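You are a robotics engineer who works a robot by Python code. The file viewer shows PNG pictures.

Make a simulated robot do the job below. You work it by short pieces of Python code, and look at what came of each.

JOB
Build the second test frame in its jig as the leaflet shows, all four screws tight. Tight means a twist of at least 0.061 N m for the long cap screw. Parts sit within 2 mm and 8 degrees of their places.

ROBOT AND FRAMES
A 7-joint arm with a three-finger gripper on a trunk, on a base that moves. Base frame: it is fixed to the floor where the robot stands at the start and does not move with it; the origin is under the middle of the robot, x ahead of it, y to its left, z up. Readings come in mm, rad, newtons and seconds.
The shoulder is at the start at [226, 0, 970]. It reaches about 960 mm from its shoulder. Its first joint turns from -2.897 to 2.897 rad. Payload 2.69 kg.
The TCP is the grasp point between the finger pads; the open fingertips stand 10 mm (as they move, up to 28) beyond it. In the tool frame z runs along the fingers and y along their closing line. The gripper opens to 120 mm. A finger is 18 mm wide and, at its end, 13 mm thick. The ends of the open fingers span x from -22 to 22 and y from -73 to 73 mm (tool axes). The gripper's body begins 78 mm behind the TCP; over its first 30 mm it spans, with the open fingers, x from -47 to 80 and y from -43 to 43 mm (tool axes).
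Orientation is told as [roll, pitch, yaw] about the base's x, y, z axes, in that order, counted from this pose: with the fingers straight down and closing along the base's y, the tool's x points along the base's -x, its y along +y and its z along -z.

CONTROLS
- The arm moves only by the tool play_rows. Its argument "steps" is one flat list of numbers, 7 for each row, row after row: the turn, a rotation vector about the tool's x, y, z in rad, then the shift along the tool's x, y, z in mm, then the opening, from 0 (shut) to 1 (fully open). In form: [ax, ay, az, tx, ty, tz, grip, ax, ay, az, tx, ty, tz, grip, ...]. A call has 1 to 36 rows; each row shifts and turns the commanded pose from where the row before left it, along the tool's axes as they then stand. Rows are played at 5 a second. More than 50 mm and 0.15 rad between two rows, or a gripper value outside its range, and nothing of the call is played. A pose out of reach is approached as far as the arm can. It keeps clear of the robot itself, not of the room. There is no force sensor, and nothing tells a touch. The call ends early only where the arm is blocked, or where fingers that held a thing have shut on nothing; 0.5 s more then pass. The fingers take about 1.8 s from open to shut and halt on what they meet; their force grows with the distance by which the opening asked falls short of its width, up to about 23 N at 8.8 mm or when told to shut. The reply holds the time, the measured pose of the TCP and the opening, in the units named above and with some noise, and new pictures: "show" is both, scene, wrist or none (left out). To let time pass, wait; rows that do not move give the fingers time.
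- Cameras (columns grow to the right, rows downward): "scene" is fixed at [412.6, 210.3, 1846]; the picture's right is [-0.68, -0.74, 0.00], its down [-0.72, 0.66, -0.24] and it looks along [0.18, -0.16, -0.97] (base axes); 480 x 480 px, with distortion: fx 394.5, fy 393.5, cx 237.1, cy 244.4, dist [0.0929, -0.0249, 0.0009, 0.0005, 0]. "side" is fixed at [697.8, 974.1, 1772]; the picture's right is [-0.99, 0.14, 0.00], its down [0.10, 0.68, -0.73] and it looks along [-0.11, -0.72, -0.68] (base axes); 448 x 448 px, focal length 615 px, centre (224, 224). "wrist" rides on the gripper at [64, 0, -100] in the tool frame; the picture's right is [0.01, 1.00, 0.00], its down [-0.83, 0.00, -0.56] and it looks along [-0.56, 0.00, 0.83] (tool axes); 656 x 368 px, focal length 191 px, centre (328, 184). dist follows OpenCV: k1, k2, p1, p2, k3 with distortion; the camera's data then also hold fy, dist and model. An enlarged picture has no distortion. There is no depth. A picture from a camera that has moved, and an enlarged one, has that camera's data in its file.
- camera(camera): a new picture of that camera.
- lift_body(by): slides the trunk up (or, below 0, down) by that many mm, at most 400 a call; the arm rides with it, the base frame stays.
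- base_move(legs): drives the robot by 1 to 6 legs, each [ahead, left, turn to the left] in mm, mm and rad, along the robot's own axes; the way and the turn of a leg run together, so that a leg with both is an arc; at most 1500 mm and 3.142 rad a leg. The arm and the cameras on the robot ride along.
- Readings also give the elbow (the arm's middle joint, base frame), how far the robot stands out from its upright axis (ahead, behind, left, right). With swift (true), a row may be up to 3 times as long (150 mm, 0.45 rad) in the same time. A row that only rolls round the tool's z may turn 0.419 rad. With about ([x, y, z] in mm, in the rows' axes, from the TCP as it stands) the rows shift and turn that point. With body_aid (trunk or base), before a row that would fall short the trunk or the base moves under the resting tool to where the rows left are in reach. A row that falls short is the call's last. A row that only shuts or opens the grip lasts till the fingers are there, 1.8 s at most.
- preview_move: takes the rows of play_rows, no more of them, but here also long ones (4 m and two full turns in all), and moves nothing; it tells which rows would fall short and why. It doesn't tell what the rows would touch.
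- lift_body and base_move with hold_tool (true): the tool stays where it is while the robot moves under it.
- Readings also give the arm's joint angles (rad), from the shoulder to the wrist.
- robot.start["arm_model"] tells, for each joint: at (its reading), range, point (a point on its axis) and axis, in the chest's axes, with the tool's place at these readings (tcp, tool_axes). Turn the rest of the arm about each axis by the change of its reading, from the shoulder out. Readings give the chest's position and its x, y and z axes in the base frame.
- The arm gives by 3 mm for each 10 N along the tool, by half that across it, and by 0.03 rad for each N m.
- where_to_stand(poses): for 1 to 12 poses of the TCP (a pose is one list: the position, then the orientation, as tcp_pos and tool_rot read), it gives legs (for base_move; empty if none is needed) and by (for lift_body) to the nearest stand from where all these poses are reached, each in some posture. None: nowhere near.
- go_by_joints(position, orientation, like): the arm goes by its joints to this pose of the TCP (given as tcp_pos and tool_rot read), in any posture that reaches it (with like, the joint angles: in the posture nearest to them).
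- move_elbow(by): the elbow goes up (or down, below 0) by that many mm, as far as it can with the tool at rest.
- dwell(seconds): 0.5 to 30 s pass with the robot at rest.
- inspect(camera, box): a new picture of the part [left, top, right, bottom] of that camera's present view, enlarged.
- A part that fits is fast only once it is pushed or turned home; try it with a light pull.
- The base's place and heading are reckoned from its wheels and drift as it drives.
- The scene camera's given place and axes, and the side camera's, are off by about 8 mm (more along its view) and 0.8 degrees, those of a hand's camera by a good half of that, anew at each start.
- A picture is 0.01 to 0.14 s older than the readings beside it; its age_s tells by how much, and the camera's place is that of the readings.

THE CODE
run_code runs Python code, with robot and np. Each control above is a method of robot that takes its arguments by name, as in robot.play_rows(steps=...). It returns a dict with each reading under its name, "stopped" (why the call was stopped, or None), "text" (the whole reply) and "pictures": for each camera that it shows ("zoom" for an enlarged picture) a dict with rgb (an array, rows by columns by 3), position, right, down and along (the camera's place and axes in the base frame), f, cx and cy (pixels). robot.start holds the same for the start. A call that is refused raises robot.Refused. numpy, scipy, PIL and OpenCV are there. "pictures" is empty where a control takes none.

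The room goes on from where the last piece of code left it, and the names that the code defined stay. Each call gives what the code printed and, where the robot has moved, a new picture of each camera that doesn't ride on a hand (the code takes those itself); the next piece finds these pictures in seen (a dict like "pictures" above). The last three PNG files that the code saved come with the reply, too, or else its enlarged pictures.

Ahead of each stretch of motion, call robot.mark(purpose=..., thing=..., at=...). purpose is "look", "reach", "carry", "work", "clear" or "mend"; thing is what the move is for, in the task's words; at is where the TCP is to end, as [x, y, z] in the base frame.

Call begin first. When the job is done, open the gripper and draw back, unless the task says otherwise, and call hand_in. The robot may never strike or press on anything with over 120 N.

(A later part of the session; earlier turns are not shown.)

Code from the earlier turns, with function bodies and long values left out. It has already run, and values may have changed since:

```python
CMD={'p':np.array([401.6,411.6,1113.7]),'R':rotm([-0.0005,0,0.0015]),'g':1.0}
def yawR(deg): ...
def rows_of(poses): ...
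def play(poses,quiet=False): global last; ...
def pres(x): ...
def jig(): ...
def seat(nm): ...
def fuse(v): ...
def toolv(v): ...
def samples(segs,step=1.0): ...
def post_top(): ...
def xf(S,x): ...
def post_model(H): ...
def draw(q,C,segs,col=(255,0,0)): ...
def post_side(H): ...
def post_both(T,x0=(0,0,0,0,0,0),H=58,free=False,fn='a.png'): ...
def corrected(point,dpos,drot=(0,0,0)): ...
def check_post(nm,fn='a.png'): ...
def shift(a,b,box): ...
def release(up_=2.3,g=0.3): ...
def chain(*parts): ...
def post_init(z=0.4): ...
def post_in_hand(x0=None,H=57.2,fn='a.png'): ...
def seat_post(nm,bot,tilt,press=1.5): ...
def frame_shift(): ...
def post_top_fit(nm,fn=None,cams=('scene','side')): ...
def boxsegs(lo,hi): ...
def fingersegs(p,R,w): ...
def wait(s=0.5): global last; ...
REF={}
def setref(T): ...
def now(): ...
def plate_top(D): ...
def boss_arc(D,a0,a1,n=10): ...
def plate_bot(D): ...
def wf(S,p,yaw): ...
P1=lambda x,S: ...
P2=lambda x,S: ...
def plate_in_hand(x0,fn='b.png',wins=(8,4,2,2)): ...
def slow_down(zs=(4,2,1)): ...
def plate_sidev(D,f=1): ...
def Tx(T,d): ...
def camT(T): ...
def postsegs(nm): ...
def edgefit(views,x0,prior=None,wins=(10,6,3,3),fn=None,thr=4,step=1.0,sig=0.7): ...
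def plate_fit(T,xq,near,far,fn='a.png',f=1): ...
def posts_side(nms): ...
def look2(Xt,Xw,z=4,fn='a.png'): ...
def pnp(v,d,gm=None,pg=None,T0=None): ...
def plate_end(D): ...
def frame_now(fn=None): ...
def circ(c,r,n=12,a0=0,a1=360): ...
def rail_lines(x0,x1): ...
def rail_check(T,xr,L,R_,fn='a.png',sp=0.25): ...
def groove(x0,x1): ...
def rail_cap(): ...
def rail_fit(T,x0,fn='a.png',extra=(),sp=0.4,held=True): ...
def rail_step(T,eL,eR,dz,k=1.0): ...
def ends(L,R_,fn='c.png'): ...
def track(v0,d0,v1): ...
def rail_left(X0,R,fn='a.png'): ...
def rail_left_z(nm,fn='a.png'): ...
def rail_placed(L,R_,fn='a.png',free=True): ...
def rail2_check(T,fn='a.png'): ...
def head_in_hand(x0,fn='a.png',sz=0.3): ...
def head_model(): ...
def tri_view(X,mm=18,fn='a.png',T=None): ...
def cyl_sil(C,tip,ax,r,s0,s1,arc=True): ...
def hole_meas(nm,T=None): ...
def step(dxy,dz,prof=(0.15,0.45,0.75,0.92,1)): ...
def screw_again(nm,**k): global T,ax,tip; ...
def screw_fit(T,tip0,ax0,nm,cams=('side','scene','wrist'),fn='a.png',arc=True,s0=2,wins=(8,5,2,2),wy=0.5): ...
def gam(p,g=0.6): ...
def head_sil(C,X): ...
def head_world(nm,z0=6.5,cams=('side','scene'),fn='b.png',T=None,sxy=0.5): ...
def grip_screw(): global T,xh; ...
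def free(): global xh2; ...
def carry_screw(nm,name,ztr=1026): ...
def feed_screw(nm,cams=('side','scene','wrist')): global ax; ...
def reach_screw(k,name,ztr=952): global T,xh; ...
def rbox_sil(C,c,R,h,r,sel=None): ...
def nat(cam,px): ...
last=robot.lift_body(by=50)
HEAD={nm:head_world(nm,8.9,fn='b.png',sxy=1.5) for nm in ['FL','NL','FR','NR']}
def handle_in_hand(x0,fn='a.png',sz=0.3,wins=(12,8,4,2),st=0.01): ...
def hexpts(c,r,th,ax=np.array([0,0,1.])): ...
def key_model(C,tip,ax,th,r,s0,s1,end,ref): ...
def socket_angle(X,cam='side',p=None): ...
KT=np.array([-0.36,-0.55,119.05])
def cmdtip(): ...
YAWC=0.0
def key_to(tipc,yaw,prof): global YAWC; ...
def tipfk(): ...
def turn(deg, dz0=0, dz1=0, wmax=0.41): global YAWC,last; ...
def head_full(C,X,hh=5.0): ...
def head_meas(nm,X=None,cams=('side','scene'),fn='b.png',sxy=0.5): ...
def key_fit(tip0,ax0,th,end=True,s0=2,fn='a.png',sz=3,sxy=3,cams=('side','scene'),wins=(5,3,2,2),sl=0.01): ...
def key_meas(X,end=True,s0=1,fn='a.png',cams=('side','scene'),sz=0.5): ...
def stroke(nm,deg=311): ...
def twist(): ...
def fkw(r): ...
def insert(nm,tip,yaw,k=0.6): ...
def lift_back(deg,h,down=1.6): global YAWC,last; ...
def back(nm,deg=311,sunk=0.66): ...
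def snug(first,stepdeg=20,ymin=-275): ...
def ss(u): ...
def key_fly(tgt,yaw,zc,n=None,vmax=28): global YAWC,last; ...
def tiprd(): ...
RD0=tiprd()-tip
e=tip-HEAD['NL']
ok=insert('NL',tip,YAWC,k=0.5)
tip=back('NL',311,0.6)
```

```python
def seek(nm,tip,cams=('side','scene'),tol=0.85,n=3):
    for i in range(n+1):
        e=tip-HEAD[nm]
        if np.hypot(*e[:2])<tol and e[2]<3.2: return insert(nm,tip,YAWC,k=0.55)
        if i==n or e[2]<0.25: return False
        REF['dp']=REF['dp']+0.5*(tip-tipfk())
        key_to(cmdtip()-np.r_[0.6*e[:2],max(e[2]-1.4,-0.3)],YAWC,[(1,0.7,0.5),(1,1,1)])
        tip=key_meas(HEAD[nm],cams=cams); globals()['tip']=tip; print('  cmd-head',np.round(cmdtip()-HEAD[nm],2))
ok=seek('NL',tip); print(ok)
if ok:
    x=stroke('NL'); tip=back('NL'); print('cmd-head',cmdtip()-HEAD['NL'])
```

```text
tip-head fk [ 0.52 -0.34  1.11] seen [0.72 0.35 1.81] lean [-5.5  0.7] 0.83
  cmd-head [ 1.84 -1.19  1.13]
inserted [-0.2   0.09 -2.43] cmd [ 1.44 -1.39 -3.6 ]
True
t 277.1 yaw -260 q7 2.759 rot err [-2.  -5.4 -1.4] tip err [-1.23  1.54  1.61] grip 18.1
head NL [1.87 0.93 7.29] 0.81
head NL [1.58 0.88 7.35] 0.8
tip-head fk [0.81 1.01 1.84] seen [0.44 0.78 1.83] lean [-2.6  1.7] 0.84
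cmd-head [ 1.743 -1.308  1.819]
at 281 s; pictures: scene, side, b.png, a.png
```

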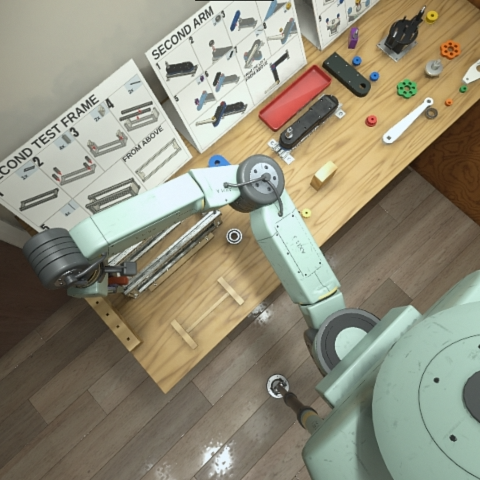

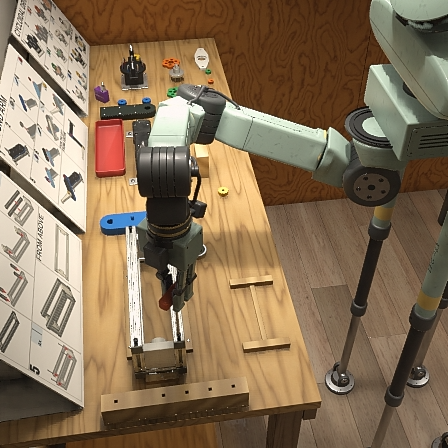

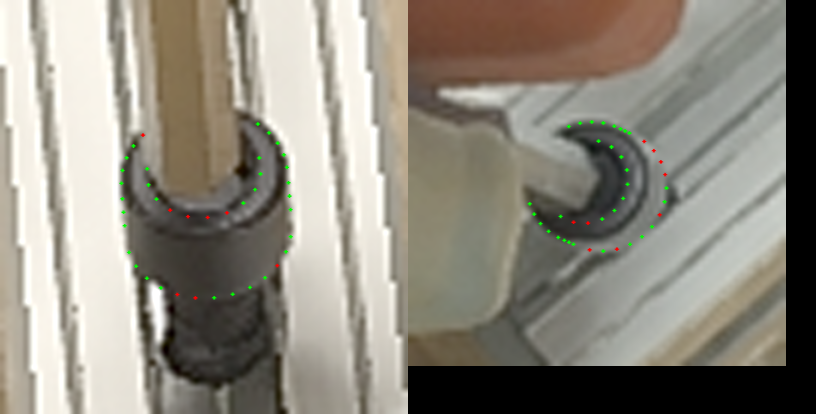

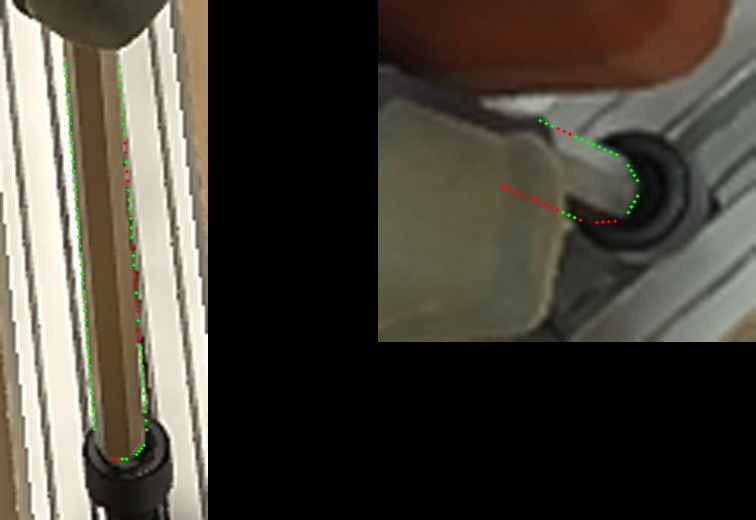

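```python
NS={'NL':2}
def cycles(nm,upto,cams=('side','scene')):
    global tip
    while NS[nm]<upto:
        if not seek(nm,tip,cams,tol=1.0): print('not in'); return False
        z0=HEAD[nm][2]; stroke(nm); NS[nm]+=1
        if last['stopped']: return False
        tip=back(nm); print('== stroke',NS[nm],'sank',round(z0-HEAD[nm][2],2),'cmd-head',np.round(cmdtip()-HEAD[nm],2))
        if z0-HEAD[nm][2]<0.3: return False
    return True
cycles('NL',4)
```

```text
inserted [-0.79  0.36 -2.62] cmd [ 1.5  -1.74 -3.6 ]
t 286.0 yaw -260 q7 2.758 rot err [ 0.3  6.2 -3.5] tip err [-2.5   2.37  0.04] grip 17.6
head NL [1.57 0.91 6.64] 0.8
head NL [1.58 0.88 6.74] 0.76
tip-head fk [-0.9  -0.08  1.99] seen [-0.59 -0.62  2.91] lean [-4.3  4.1] 0.94
== stroke 3 sank 0.61 cmd-head [ 1.49 -1.74  1.81]
inserted [-0.23 -0.76 -2.22] cmd [ 1.82 -1.4  -3.6 ]
t 295.6 yaw -260 q7 2.751 rot err [ 4.6  1.1 -3.4] tip err [-2.84  0.95  0.97] grip 17.6
head NL [0.89 0.63 5.98] 0.8
head NL [0.67 0.45 5.97] 0.76
tip-head fk [ 0.62 -0.68  4.07] seen [ 1.14 -0.34  2.79] lean [-5.6  2.6] 0.79
== stroke 4 sank 0.77 cmd-head [ 2.73 -0.97  1.97]
at 300 s; pictures: scene, side, b.png, a.png
```

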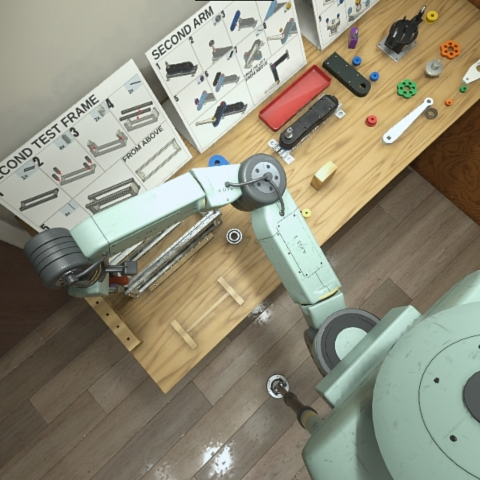

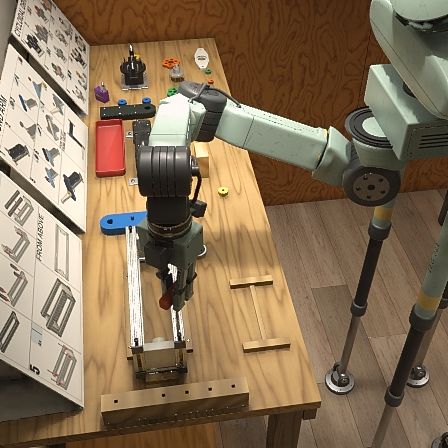

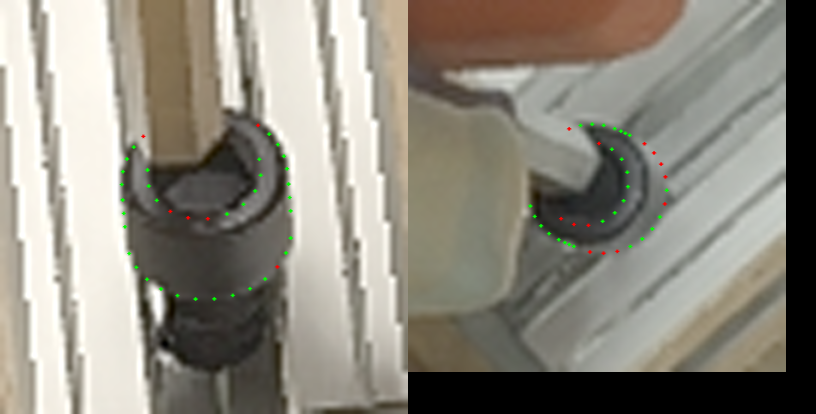

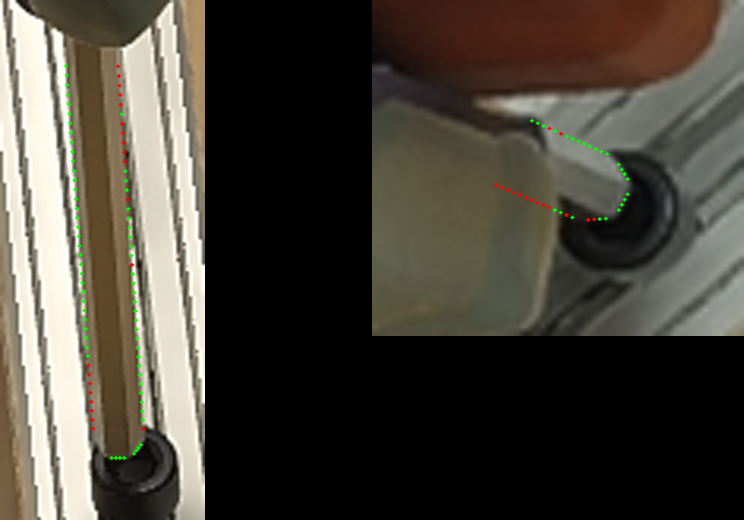

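```python
if cycles('NL',5) and seek('NL',tip,tol=1.0):
    x=stroke('NL'); NS['NL']+=1; tw=twist()
    if abs(tw)<0.009:
        tip=back('NL',191); print('cmd-head',cmdtip()-HEAD['NL'])
```

```text
tip-head fk [-0.18  0.44  1.54] seen [-0.19  0.22  1.1 ] lean [-2.8  1.8] 0.89
  cmd-head [ 2.05 -0.76  0.58]
inserted [ 0.58 -0.45 -2.45] cmd [ 2.15 -0.89 -3.6 ]
t 305.3 yaw -260 q7 2.775 rot err [ 3.2 -0.4 -2.3] tip err [-1.84  0.91  1.4 ] grip 17.6
head NL [0.56 0.45 5.26] 0.82
head NL [0.55 0.4  5.54] 0.81
tip-head fk [-0.41 -0.33  1.72] seen [-0.46  0.13  1.54] lean [-2.1  2.4] 0.94
== stroke 5 sank 0.43 cmd-head [ 2.27 -0.84  1.63]
inserted [ 0.4  -0.65 -2.88] cmd [ 2.53 -0.91 -3.6 ]
t 314.2 yaw -260 q7 2.765 rot err [ 1.5 -0.4 -2.7] tip err [-2.64  1.41  0.53] grip 17.6
head NL [0.52 0.35 4.65] 0.87
handle [-0.406  0.023 10.123] [2.648 5.922 1.399] 0.76
head NL [0.53 0.4  4.7 ] 0.91
tip-head fk [0.94 0.18 1.37] seen [ 1.37 -0.17  2.  ] lean [5.2 1.2] 0.82
cmd-head [ 2.545 -0.907  2.038]
at 317 s; pictures: scene, side, b.png, a.png
```

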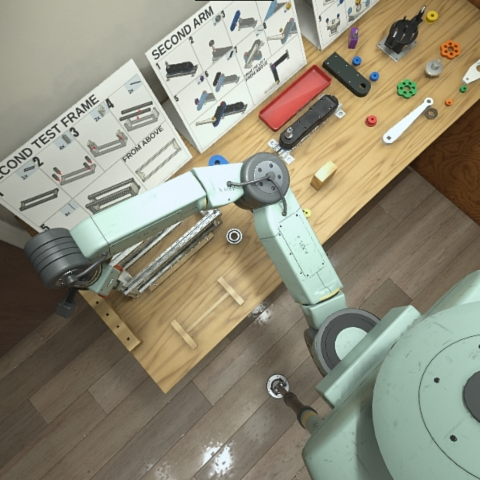

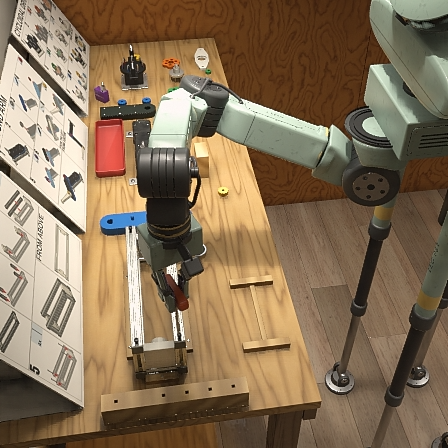

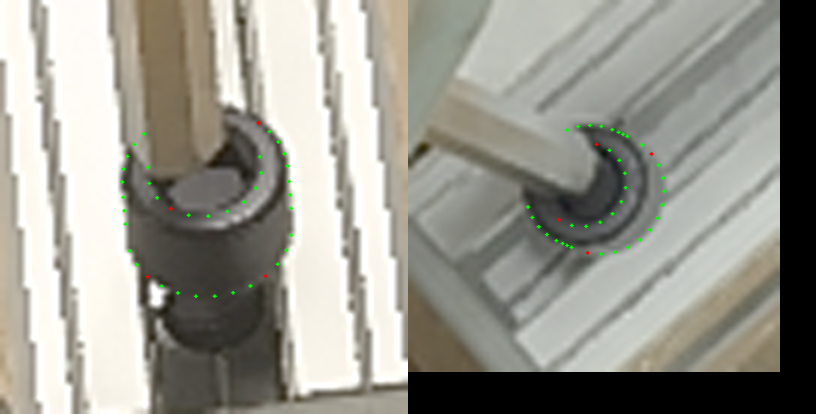

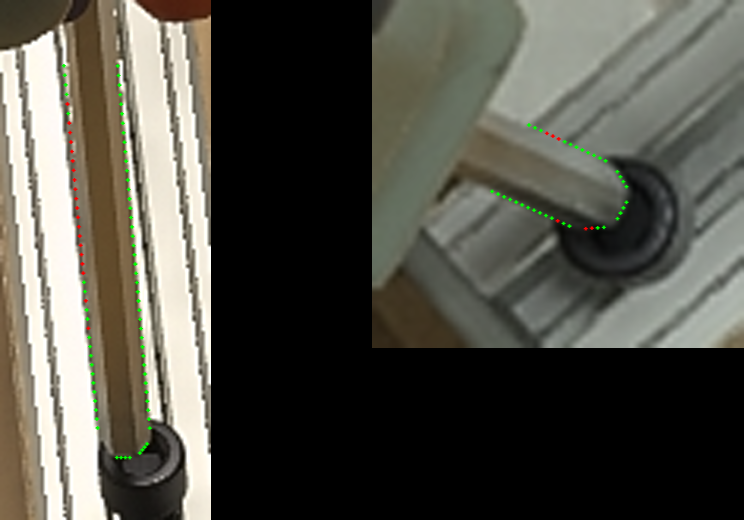

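```python
def tighten(nm,first,ymin):
    d=first; acc=0
    while YAWC-d>=ymin-1e-6:
        lag=turn(d,0,0,0.28); tw=np.median([twist() for i in range(3)])
        if tw<-0.016 or last['stopped']: return True
        if tw<-0.008:
            acc+=1
            if acc>=3: return True
            d=13
        else: d=24
    return False
ok=seek('NL',tip,tol=1.0); print(ok)
if ok:
    print(tighten('NL',98,-268)); x,q=head_meas('NL',HEAD['NL']-[0,0,0.26])
```

```text
tip-head fk [-0.11 -0.47  1.81] seen [-0.02 -0.21  1.94] lean [3.9 1.5] 0.86
  cmd-head [ 1.72 -0.81  1.44]
inserted [ 0.11 -0.   -2.47] cmd [ 1.74 -0.69 -3.6 ]
True
t 321.3 yaw -167 q7 1.155 rot err [-2.6 -1.7  3.2] tip err [-1.25  0.22  0.57] grip 17.9
handle [-0.345  0.014  9.926] [-1.551  4.556 -4.048] 0.7
handle [-0.345  0.021  9.904] [-1.443  5.166 -3.714] 0.69
handle [-0.348  0.017  9.921] [-1.256  4.83  -3.734] 0.7
t 322.3 yaw -191 q7 1.564 rot err [-0.   0.9 12.7] tip err [-1.68  0.9   0.58] grip 17.9
handle [-0.333 -0.078 10.003] [ -1.964   3.081 -11.699] 0.87
handle [-0.332 -0.074 10.008] [ -2.734   2.764 -11.57 ] 0.88
handle [-0.332 -0.076 10.013] [ -2.517   2.575 -11.718] 0.87
t 323.0 yaw -204 q7 1.773 rot err [ 0.8 -0.5 16.7] tip err [-1.58  2.01  1.35] grip 18.6
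handle [-0.367 -0.07   9.973] [ -4.063   5.551 -14.567] 0.88
handle [-0.358 -0.065  9.933] [ -3.549   6.619 -14.604] 0.89
handle [-0.358 -0.072  9.949] [ -2.424   6.201 -14.183] 0.9
t 323.8 yaw -217 q7 2.014 rot err [ 0.8 -2.5 13.3] tip err [-1.    0.94  1.58] grip 18.6
handle [-0.358 -0.163 10.049] [ -1.485   8.311 -21.862] 0.85
handle [-0.357 -0.158 10.046] [ -1.961   8.09  -21.902] 0.85
handle [-0.365 -0.159 10.06 ] [ -1.919   8.116 -21.796] 0.85
True
head NL [0.34 0.31 4.61] 0.81
at 324 s; pictures: scene, side, a.png, b.png
```

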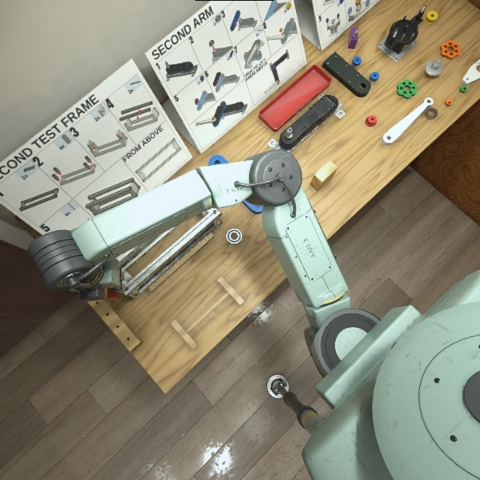

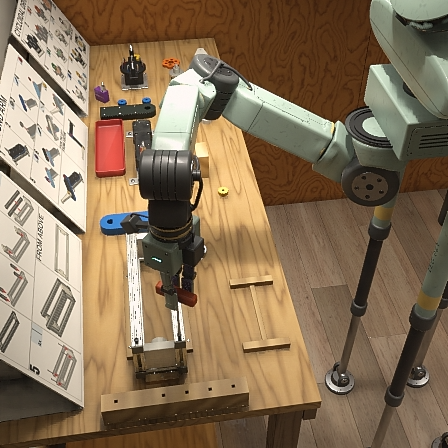

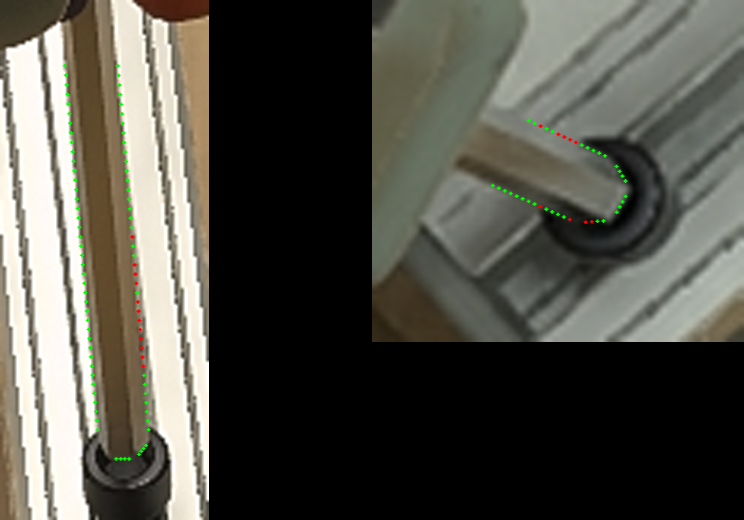

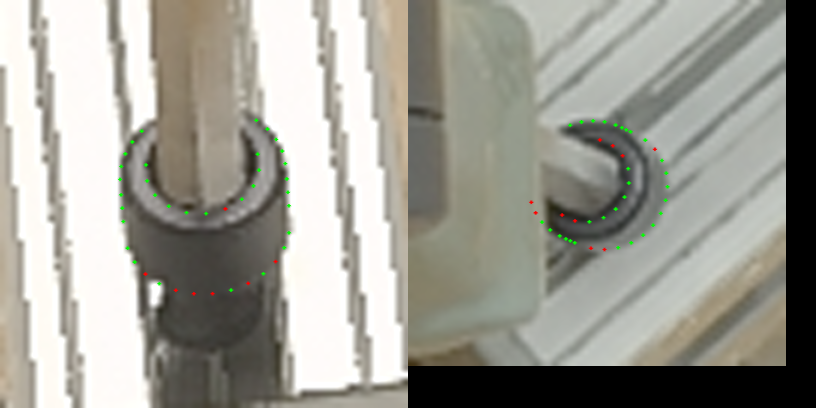

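```python
HEAD['NL']=x+[0,0,0.26]
hFR=head_world('FR',8.95,cams=('side',),sxy=3,fn='c.png'); print(socket_angle(hFR,'side'))
hFL=head_world('FL',5,cams=('side',),sxy=3,fn=None)
robot.mark(purpose='carry',thing='hex key to the near right long cap screw',at=(HEAD['NR']+[0,0,122]).tolist())
def key_hop(tgt,yaw,zc,vmax=28):
    global last,YAWC
    t0=cmdtip(); y0=YAWC; ps=[]
    for dy,dz in ((5,0),(7,2.5),(8,7.5)):
        R=yawR(y0+dy); ps.append((t0+[0,0,dz]-R@KT,R,CMD['g']))
    t0=t0+[0,0,7.5]; y0+=8; a=abs(np.radians(yaw-y0)); d=np.linalg.norm((tgt-t0)[:2])
    m=max(7,int(np.ceil(1.5*d/vmax)))
    while True:
        st=np.array([min(0.148,0.075*(i+1),0.075*(m-i)) for i in range(m)]+[0])
        if st.sum()>=a: break
        m+=1
    n=m+1; yf=np.cumsum(st)/st.sum()
    for i in range(1,n+1):
        t=t0+(tgt-t0)*ss(i/(n-1)); t[2]=t0[2]+(zc-t0[2])*np.sin(min(i/3.,1)*np.pi/2)+(tgt[2]-zc)*ss((i-(n-4))/4.); R=yawR(y0+(yaw-y0)*yf[i-1])
        ps.append((t-R@KT,R,CMD['g']))
    pv=robot.preview_move(steps=rows_of(ps[:36])); print(pv['text'][:200])
    return ps
ps=key_hop(HEAD['NR']+[1.2,-0.5,4.5],-7,918); print(len(ps))
```

```text
head FR [ 1.502 -0.679 11.283] 0.67
(4.9, 0.0)
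head FL [0.067 0.348 5.558] 1.0
every row is in reach
29
at 324 s; pictures: scene, side, c.png
```

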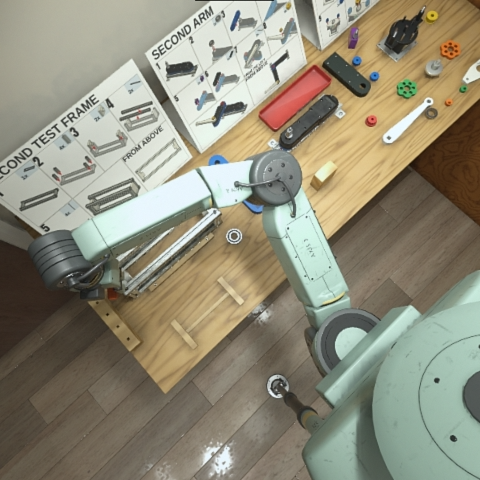

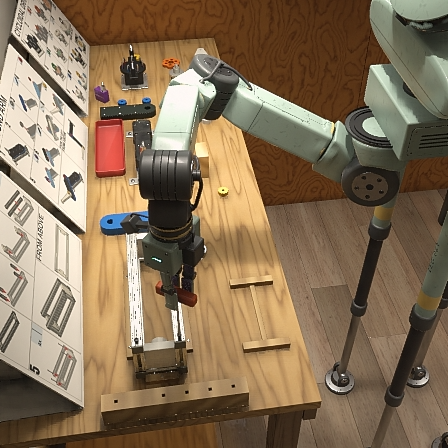

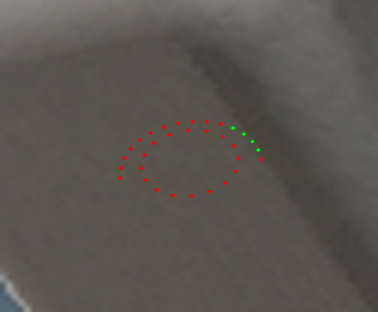

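```python
play(ps); YAWC=-7; print(last['joint angles'],last['chest position'],last["joints allow a turn about the tool's z of"])
for nm in ('FL','NL'):
    HEAD[nm]=head_world(nm,5,sxy=3,fn=None); print([socket_angle(HEAD[nm],c) for c in ('side','scene')])
h=head_world('NR',8.95,sxy=3,fn='b.png'); print([socket_angle(h,c) for c in ('side','scene')])
h2=head_world('FR',8.95,sxy=3,fn='c.png'); print([socket_angle(h2,c) for c in ('side','scene')])
tip=key_meas(h); print(tiprd()-h)
```

```text
t 330.0 cmd [ 674.851   45.015 1029.123] d [-2.851  0.885  0.377] drot [ 2.231  1.738 -2.829] dcam [-3.828  0.286  0.577] grip 17.9
[1.101, 1.894, -1.131, 1.904, -1.101, 1.852, -2.068] [165.0, 71.4, 1020.6] [1.222, -0.873]
head FL [-0.346  0.069  4.913] 1.0
[(55.3, 0.5), (57.7, 0.72)]
head NL [-0.103  0.276  4.93 ] 1.0
[(38.7, 0.44), (38.7, 0.68)]
head NR [-1.281 -1.049  9.067] 0.79
[(57.7, 0.21), (15.1, 0.22)]
head FR [-1.76   2.276 11.878] 0.7
[(59.4, 0.39), (3.7, 0.64)]
tip-head fk [-2.42  0.41  3.31] seen [-3.39  0.92  4.23] lean [1.9 4.2] 0.91
[-2.092  1.256  4.869]
at 330 s; pictures: scene, side, b.png, c.png, a.png
```

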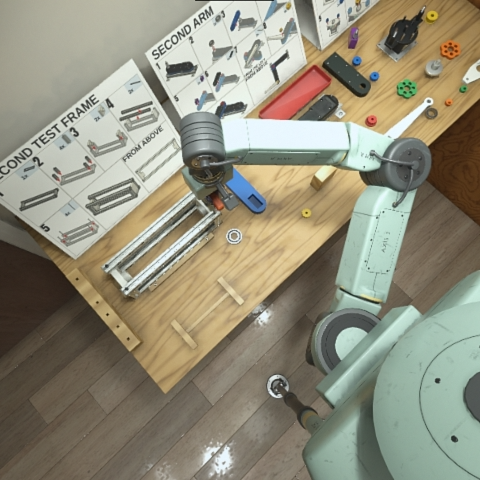

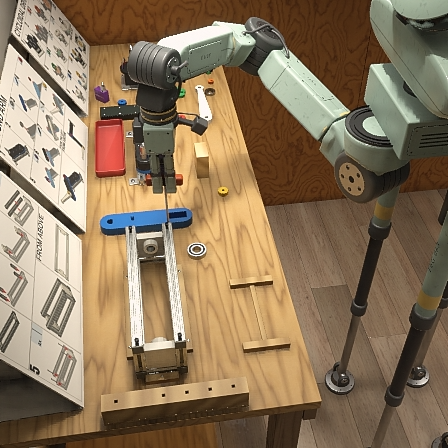

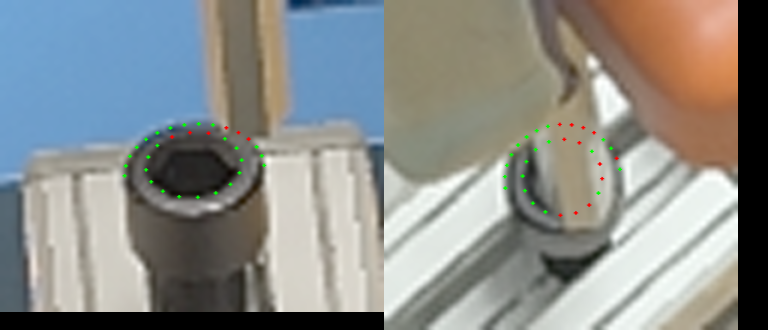

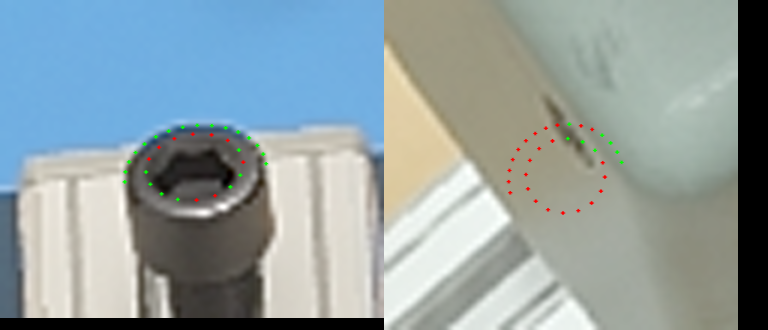

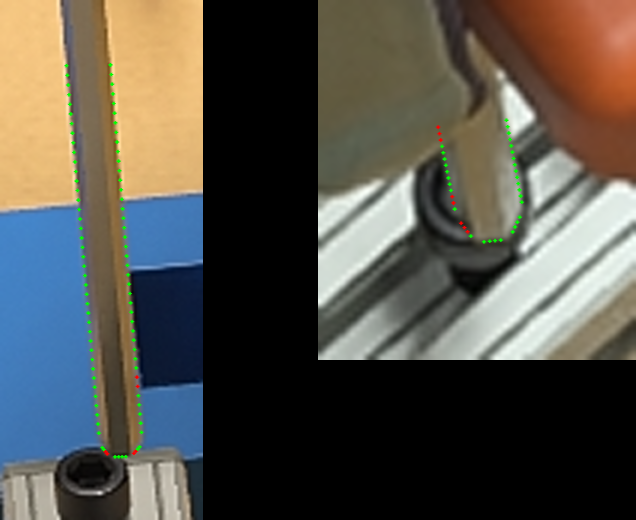

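```python
HEAD['NR']=h
for a in (1.2,1.6,3,4.9):
    print(a,robot.preview_move(steps=[0,0,a/14,0,0,0,0]*14)['text'][:400])
print(last['text'])
print([j['range'] for j in robot.start['arm_model']['joints']] if 'joints' in robot.start['arm_model'] else robot.start['arm_model'])
```

```text
1.2 every row is in reach
1.6 every row is in reach
3 every row is in reach
4.9 every row is in reach
t: 330.0
tcp_pos: [672.0, 45.9, 1029.5]
tool_rot: [0.002, 0.002, -0.125]
grip_width: 17.9
joint angles: [1.101, 1.894, -1.131, 1.904, -1.101, 1.852, -2.068]
elbow: [448.8, -215.7, 1147.2]
joints allow a turn about the tool's z of: [1.222, -0.873]
trunk travel left (down, up): [-597.0, 16.0]
robot x, y, heading: [41.1, 71.8, 0.003]
stands out: [683.0, 306.0, 306.0, 354.0]
chest position: [165.0, 71.4, 1020.6]
chest axes: [[1.0, 0.0021, 0.0001], [-0.0021, 1.0, 0.0], [-0.0001, 0.0, 1.0]]
{'at': [-0.11397, 2.12162, -0.94684, 1.70239, -0.869, 2.00922, -0.98122], 'range': [[-2.86234, 2.86234], [-1.15192, 2.16421], [-2.56563, 2.56563], [0.03491, 2.56563], [-2.86234, 2.86234], [-2.00713, 2.00713], [-3.00197, 3.00197]], 'point': [[100.0, 0.0, 100.0], [100.0, 0.0, 0.0], [191.4, 10.5, 56.5], [390.8, 62.1, 206.0], [360.5, 155.7, 275.5], [237.3, 339.8, 379.5], [237.2, 339.9, 309.5]], 'axis': [[0.0, 0.0, -1.0], [0.1137, -0.9935, 0.0], [0.8466, 0.0969, 0.5234], [-0.3556, -0.6287, 0.6916], [-0.5037, 0.7522, 0.4249], [-0.8309, -0.5565, 0.0003], [-0.0005, 0.0002, -1.0]], 'slides': [False, False, False, False, False, False, False], 'tcp': [237.1, 339.9, 144.1], 'tool_axes': [[-1.0, -0.0005, 0.0005], [-0.0005, 1.0, 0.0002], [-0.0005, 0.0002, -1.0]]}
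at 330 s; pictures: scene, side
```

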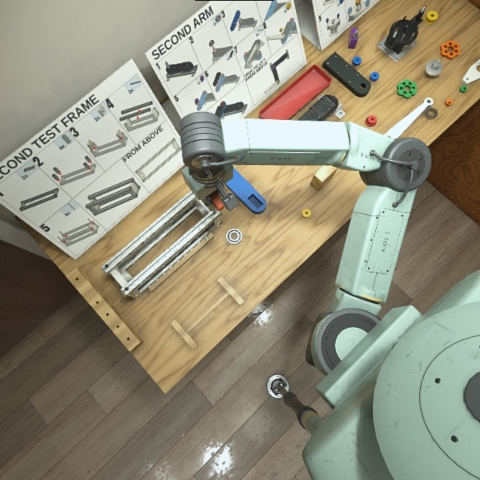

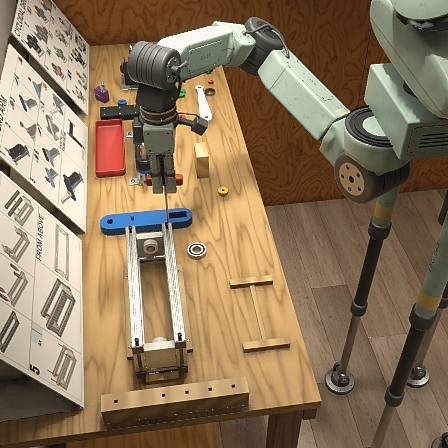

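```python
robot.mark(purpose='work',thing='near right long cap screw',at=(HEAD['NR']+[0,0,116.5]).tolist())
REF['dp']=REF['dp']+(tip-tipfk()); RD0=tiprd()-tip
key_to(cmdtip()+[2.9,-0.7,-2.6],-8,[(0.3,0.4,0.3),(0.8,0.9,0.8),(1,1,1)])
tip=key_meas(HEAD['NR']); print('rd',tiprd()-RD0-HEAD['NR'],'cmd-head',cmdtip()-HEAD['NR'])
x,q=head_meas('NR',HEAD['NR']-[0,0,0.26])
```

```text
tip-head fk [ 0.26 -0.38  3.15] seen [ 0.   -0.26  2.73] lean [3.6 4. ] 0.97
rd [-0.294 -0.978  2.326] cmd-head [ 3.867 -0.594  1.893]
head NR [-1.25 -1.09  8.75] 0.89
at 331 s; pictures: scene, side, a.png, b.png
```

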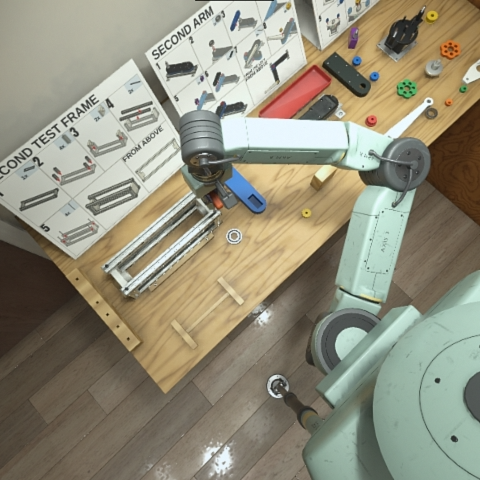

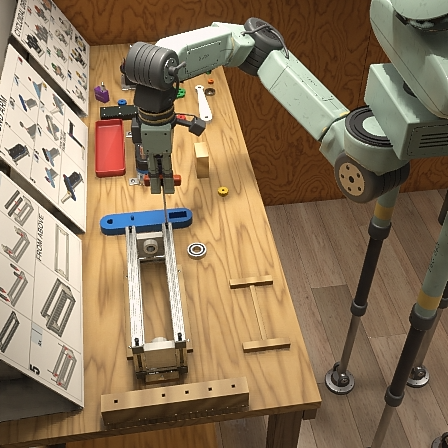

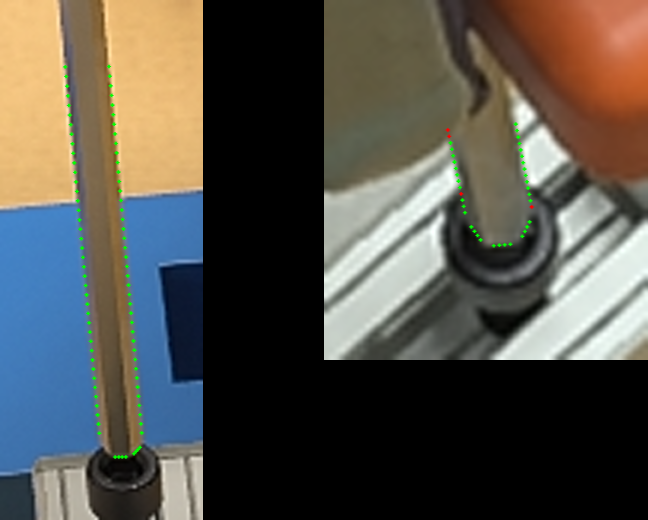

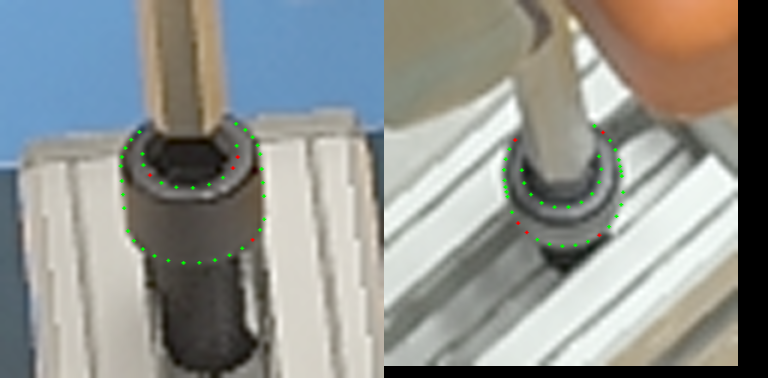

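```python
ok=insert('NR',tip,YAWC,k=0.55); print(ok,'rd',tiprd()-RD0-HEAD['NR'])
if ok:
    x=stroke('NR',277); NS['NR']=1; print(last['text'])
    if not last['stopped'] and HEAD['NR'][2]-0.26-x[2]>0.3:
        tip=back('NR',311,0.6); print('cmd-head',cmdtip()-HEAD['NR'],'rd',tiprd()-RD0-HEAD['NR'])
```

```text
inserted [-0.78  0.02 -3.37] cmd [ 3.87 -0.45 -3.6 ]
True rd [ 0.223 -0.833 -5.072]
t 335.5 yaw -285 q7 2.7 rot err [-6.1 -2.9 -7.1] tip err [-3.79  1.28  0.49] grip 17.9
head NR [-0.68 -1.19  8.24] 0.9
t: 335.5
tcp_pos: [674.1, 45.0, 1020.9]
tool_rot: [-0.005, 0.004, 1.3]
grip_width: 17.9
joint angles: [1.169, 2.053, -1.244, 1.913, -1.011, 1.686, 2.7]
elbow: [418.7, -204.5, 1199.8]
joints allow a turn about the tool's z of: [0.349, -5.76]
trunk travel left (down, up): [-597.0, 16.0]
robot x, y, heading: [41.2, 71.8, 0.003]
stands out: [686.0, 306.0, 306.0, 352.0]
chest position: [165.0, 71.3, 1020.4]
chest axes: [[1.0, 0.0021, 0.0002], [-0.0021, 1.0, 0.0], [-0.0002, 0.0, 1.0]]
head NR [-0.63 -1.2   8.09] 0.91
tip-head fk [-1.75  1.09  3.68] seen [-1.03  0.51  3.33] lean [-2.6  3.9] 0.99
cmd-head [ 3.211 -0.3    1.916] rd [-1.955  0.11   3.244]
at 340 s; pictures: scene, side, b.png, a.png
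```

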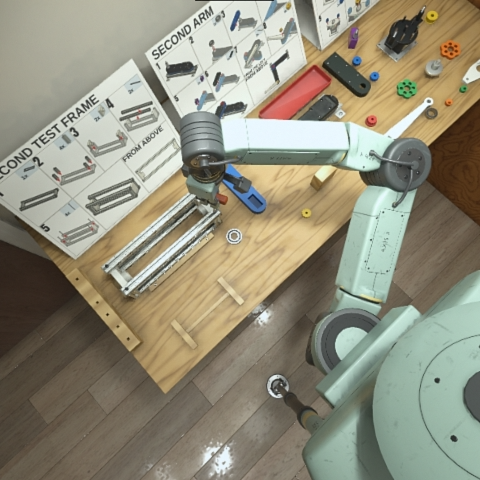

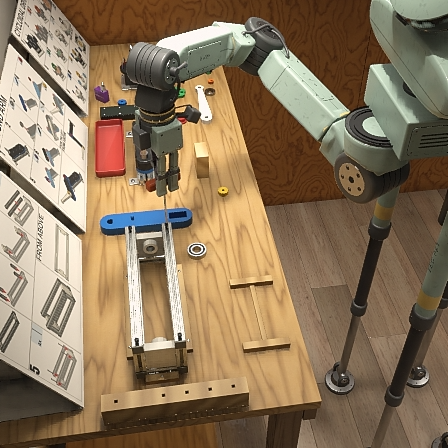

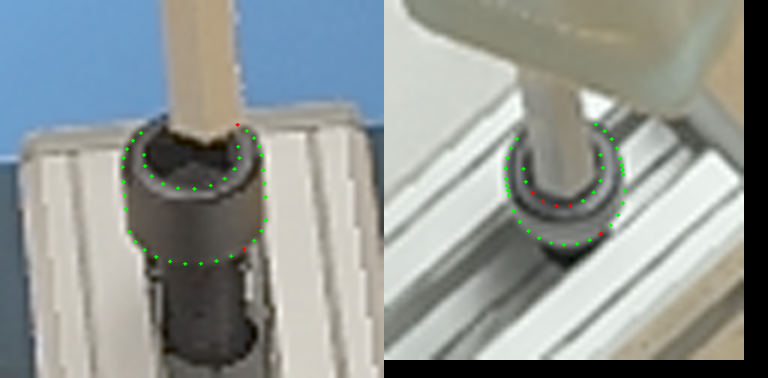

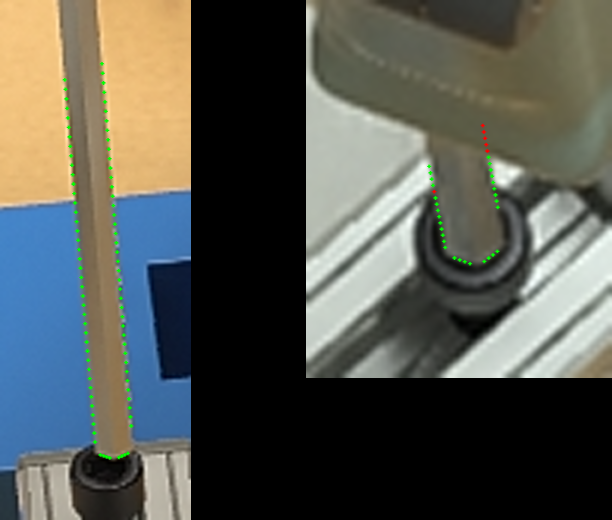

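```python
print(cycles('NR',3))
```

```text
tip-head fk [-0.85  1.28  0.68] seen [-1.01  0.59  0.52] lean [-2.7  3.1] 0.92
  cmd-head [ 3.83 -0.61 -0.01]
tip-head fk [-0.39  0.06  1.18] seen [-0.16 -0.17  1.29] lean [-2.6  2.9] 0.99
  cmd-head [ 4.43 -0.96  0.29]
inserted [ 0.58 -0.92 -2.56] cmd [ 4.52 -0.87 -3.6 ]
t 345.8 yaw -285 q7 2.704 rot err [-0.8 -6.9 -5.3] tip err [-2.55  0.79  0.4 ] grip 17.4
head NR [ 0.88 -1.48  7.58] 0.89
head NR [ 0.84 -1.47  7.45] 0.91
tip-head fk [-0.66  0.57  1.83] seen [-0.75  0.86  1.55] lean [-1.8  6.3] 0.97
== stroke 2 sank 0.65 cmd-head [ 3.05 -0.59  1.85]
tip-head fk [-0.79 -0.75  2.41] seen [-0.82 -0.58  2.62] lean [-2.3  5.7] 0.97
  cmd-head [ 3.5  -1.11  1.7 ]
tip-head fk [-0.01 -0.1   1.46] seen [-0.02  0.26  1.41] lean [-1.3  7.1] 0.98
  cmd-head [ 3.99 -0.76  0.48]
inserted [-0.06  0.88 -2.65] cmd [ 4.  -0.9 -3.6]
t 355.6 yaw -285 q7 2.705 rot err [-6.2  2.2 -2.9] tip err [-3.5   1.27  2.22] grip 17.4
head NR [ 0.94 -1.53  6.91] 0.85
head NR [ 0.97 -1.52  6.8 ] 0.94
tip-head fk [-1.01 -0.53  3.62] seen [-0.61 -0.81  3.4 ] lean [-0.6  2.5] 1.0
== stroke 3 sank 0.64 cmd-head [ 3.88 -0.86  1.84]
True
at 359 s; pictures: scene, side, b.png, a.png
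```

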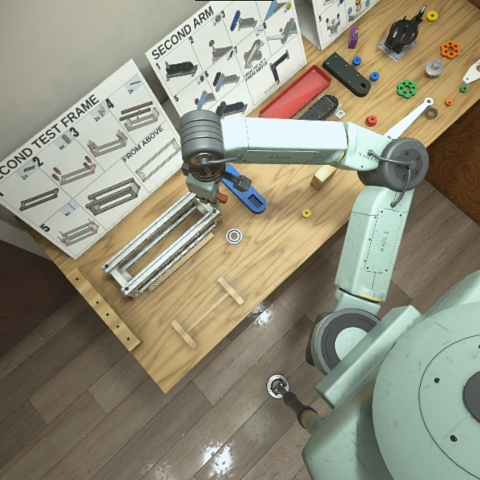

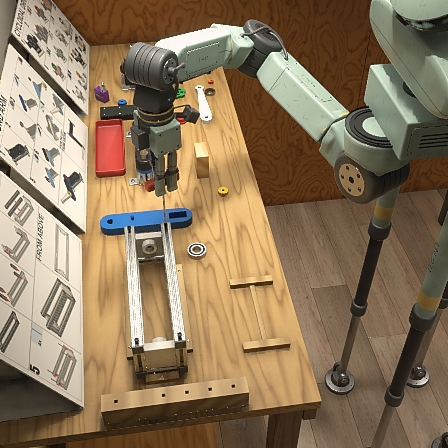

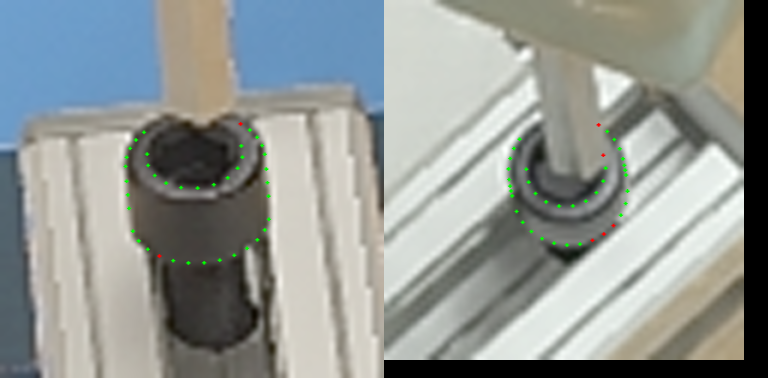

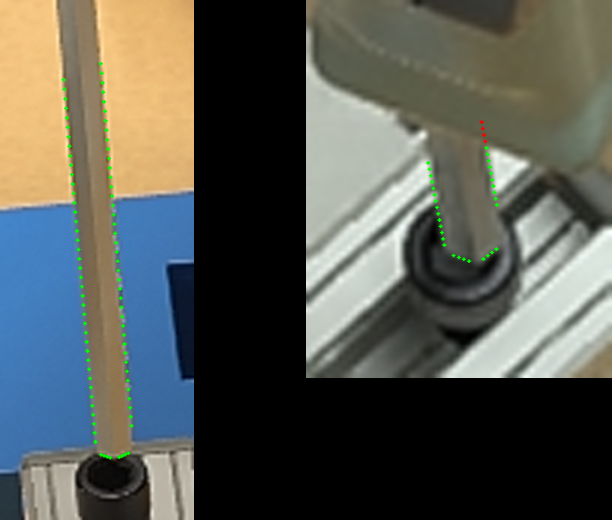

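```python
if cycles('NR',5) and seek('NR',tip,tol=1.0):
    x=stroke('NR'); NS['NR']+=1; tw=twist()
    if abs(tw)<0.009:
        tip=back('NR',191); print('cmd-head',cmdtip()-HEAD['NR'])
```

```text
tip-head fk [ 0.94 -0.    1.38] seen [ 0.05 -0.05  0.84] lean [-1.2  2.4] 0.98
  cmd-head [ 4.25 -0.37 -0.16]
inserted [-0.66  0.3  -2.54] cmd [ 4.22 -0.34 -3.6 ]
t 365.1 yaw -285 q7 2.697 rot err [ 0.  -0.2 -2.9] tip err [-5.18  1.04  0.36] grip 17.4
head NR [ 0.97 -1.61  5.95] 0.81
head NR [ 1.   -1.62  5.99] 0.9
tip-head fk [-0.78  0.5   0.48] seen [0.71 0.54 1.48] lean [-2.1  6.8] 0.97
== stroke 4 sank 0.81 cmd-head [ 4.19 -0.25  2.01]
inserted [ 1.06  0.61 -1.85] cmd [ 3.8  -0.55 -3.6 ]
t 373.9 yaw -285 q7 2.702 rot err [ 1.5 -3.  -3.9] tip err [-2.66  0.98  2.31] grip 17.4
head NR [ 0.96 -1.6   5.43] 0.85
head NR [ 0.99 -1.61  5.42] 0.9
tip-head fk [ 0.91 -0.69  3.07] seen [ 0.2  -0.21  2.85] lean [-2.5  5.8] 0.99
== stroke 5 sank 0.57 cmd-head [ 3.81 -0.56  1.77]
inserted [ 0.21  0.78 -2.7 ] cmd [ 3.7  -0.44 -3.6 ]
t 382.8 yaw -285 q7 2.714 rot err [-6.3 -5.4 -2.7] tip err [-3.9   1.93  1.63] grip 17.4
head NR [ 0.95 -1.55  4.78] 0.84
handle [-0.45   0.08  10.171] [ 0.953 -1.751 -1.706] 0.93
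head NR [ 0.99 -1.55  4.78] 0.85
tip-head fk [0.81 1.82 1.52] seen [1.1  0.76 1.82] lean [-1.7  1.9] 0.96
cmd-head [ 3.698 -0.494  1.843]
at 386 s; pictures: scene, side, b.png, a.png
```

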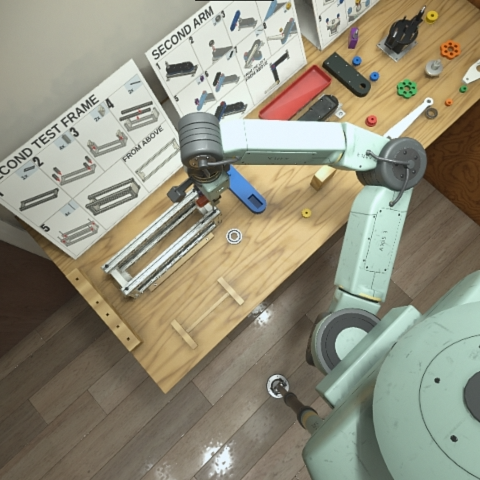

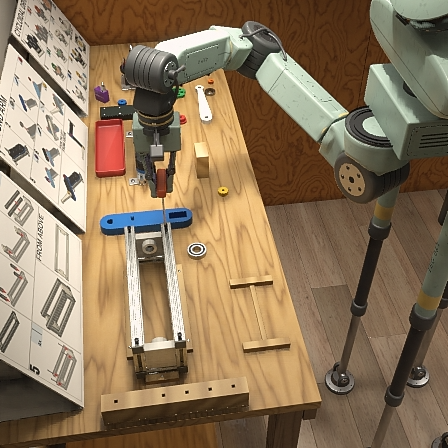

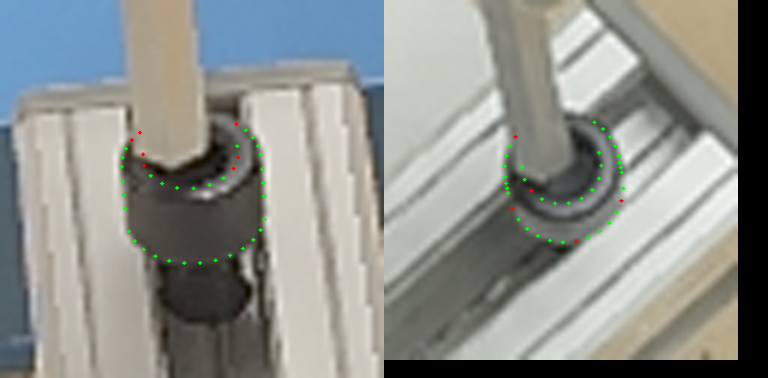

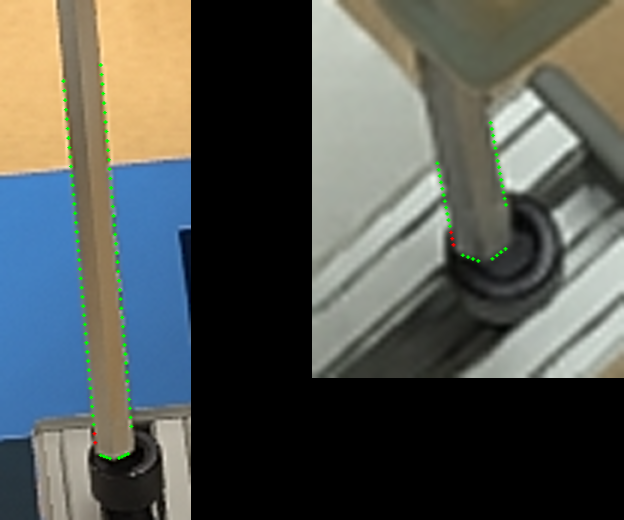

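```python
def tighten(nm,first,ymin):
    d=first; acc=0
    while YAWC-d>=ymin-1e-6:
        lag=turn(d,0,0,0.28); tw=np.median([twist() for i in range(3)])
        if tw<-0.016 or last['stopped']: return True
        if tw<-0.008:
            acc+=1
            if acc>=2: return True
            d=22 if tw>-0.013 else 13
        else: d=24
    return False
ok=seek('NR',tip,tol=1.0); print(ok)
if ok:
    print(tighten('NR',122,-295)); x,q=head_meas('NR',HEAD['NR']-[0,0,0.26])
```

```text
tip-head fk [0.33 0.57 3.01] seen [0.29 0.17 3.18] lean [-1.9  0.8] 0.98
  cmd-head [ 3.04 -0.95  1.42]
inserted [-0.67 -0.51 -2.22] cmd [ 2.88 -1.04 -3.6 ]
True
t 389.9 yaw -216 q7 1.496 rot err [0.4 2.  7.9] tip err [-4.17  1.    1.36] grip 17.8
handle [-0.288 -0.089  9.894] [ -0.149   6.302 -13.329] 0.86
handle [-0.287 -0.088  9.879] [  0.923   6.623 -13.279] 0.88
handle [-0.283 -0.087  9.874] [  0.404   7.002 -13.292] 0.87
t 390.6 yaw -229 q7 1.737 rot err [-1.   0.1  6.7] tip err [-4.13  0.9   0.55] grip 18.6
handle [-0.299 -0.093  9.913] [  3.034   4.503 -15.203] 0.89
handle [-0.305 -0.098  9.922] [  3.228   4.4   -15.066] 0.9
handle [-0.292 -0.096  9.9  ] [  3.582   4.673 -15.098] 0.92
True
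head NR [-0.27 -1.75  4.54] 0.88
at 391 s; pictures: scene, side, a.png, b.png
```

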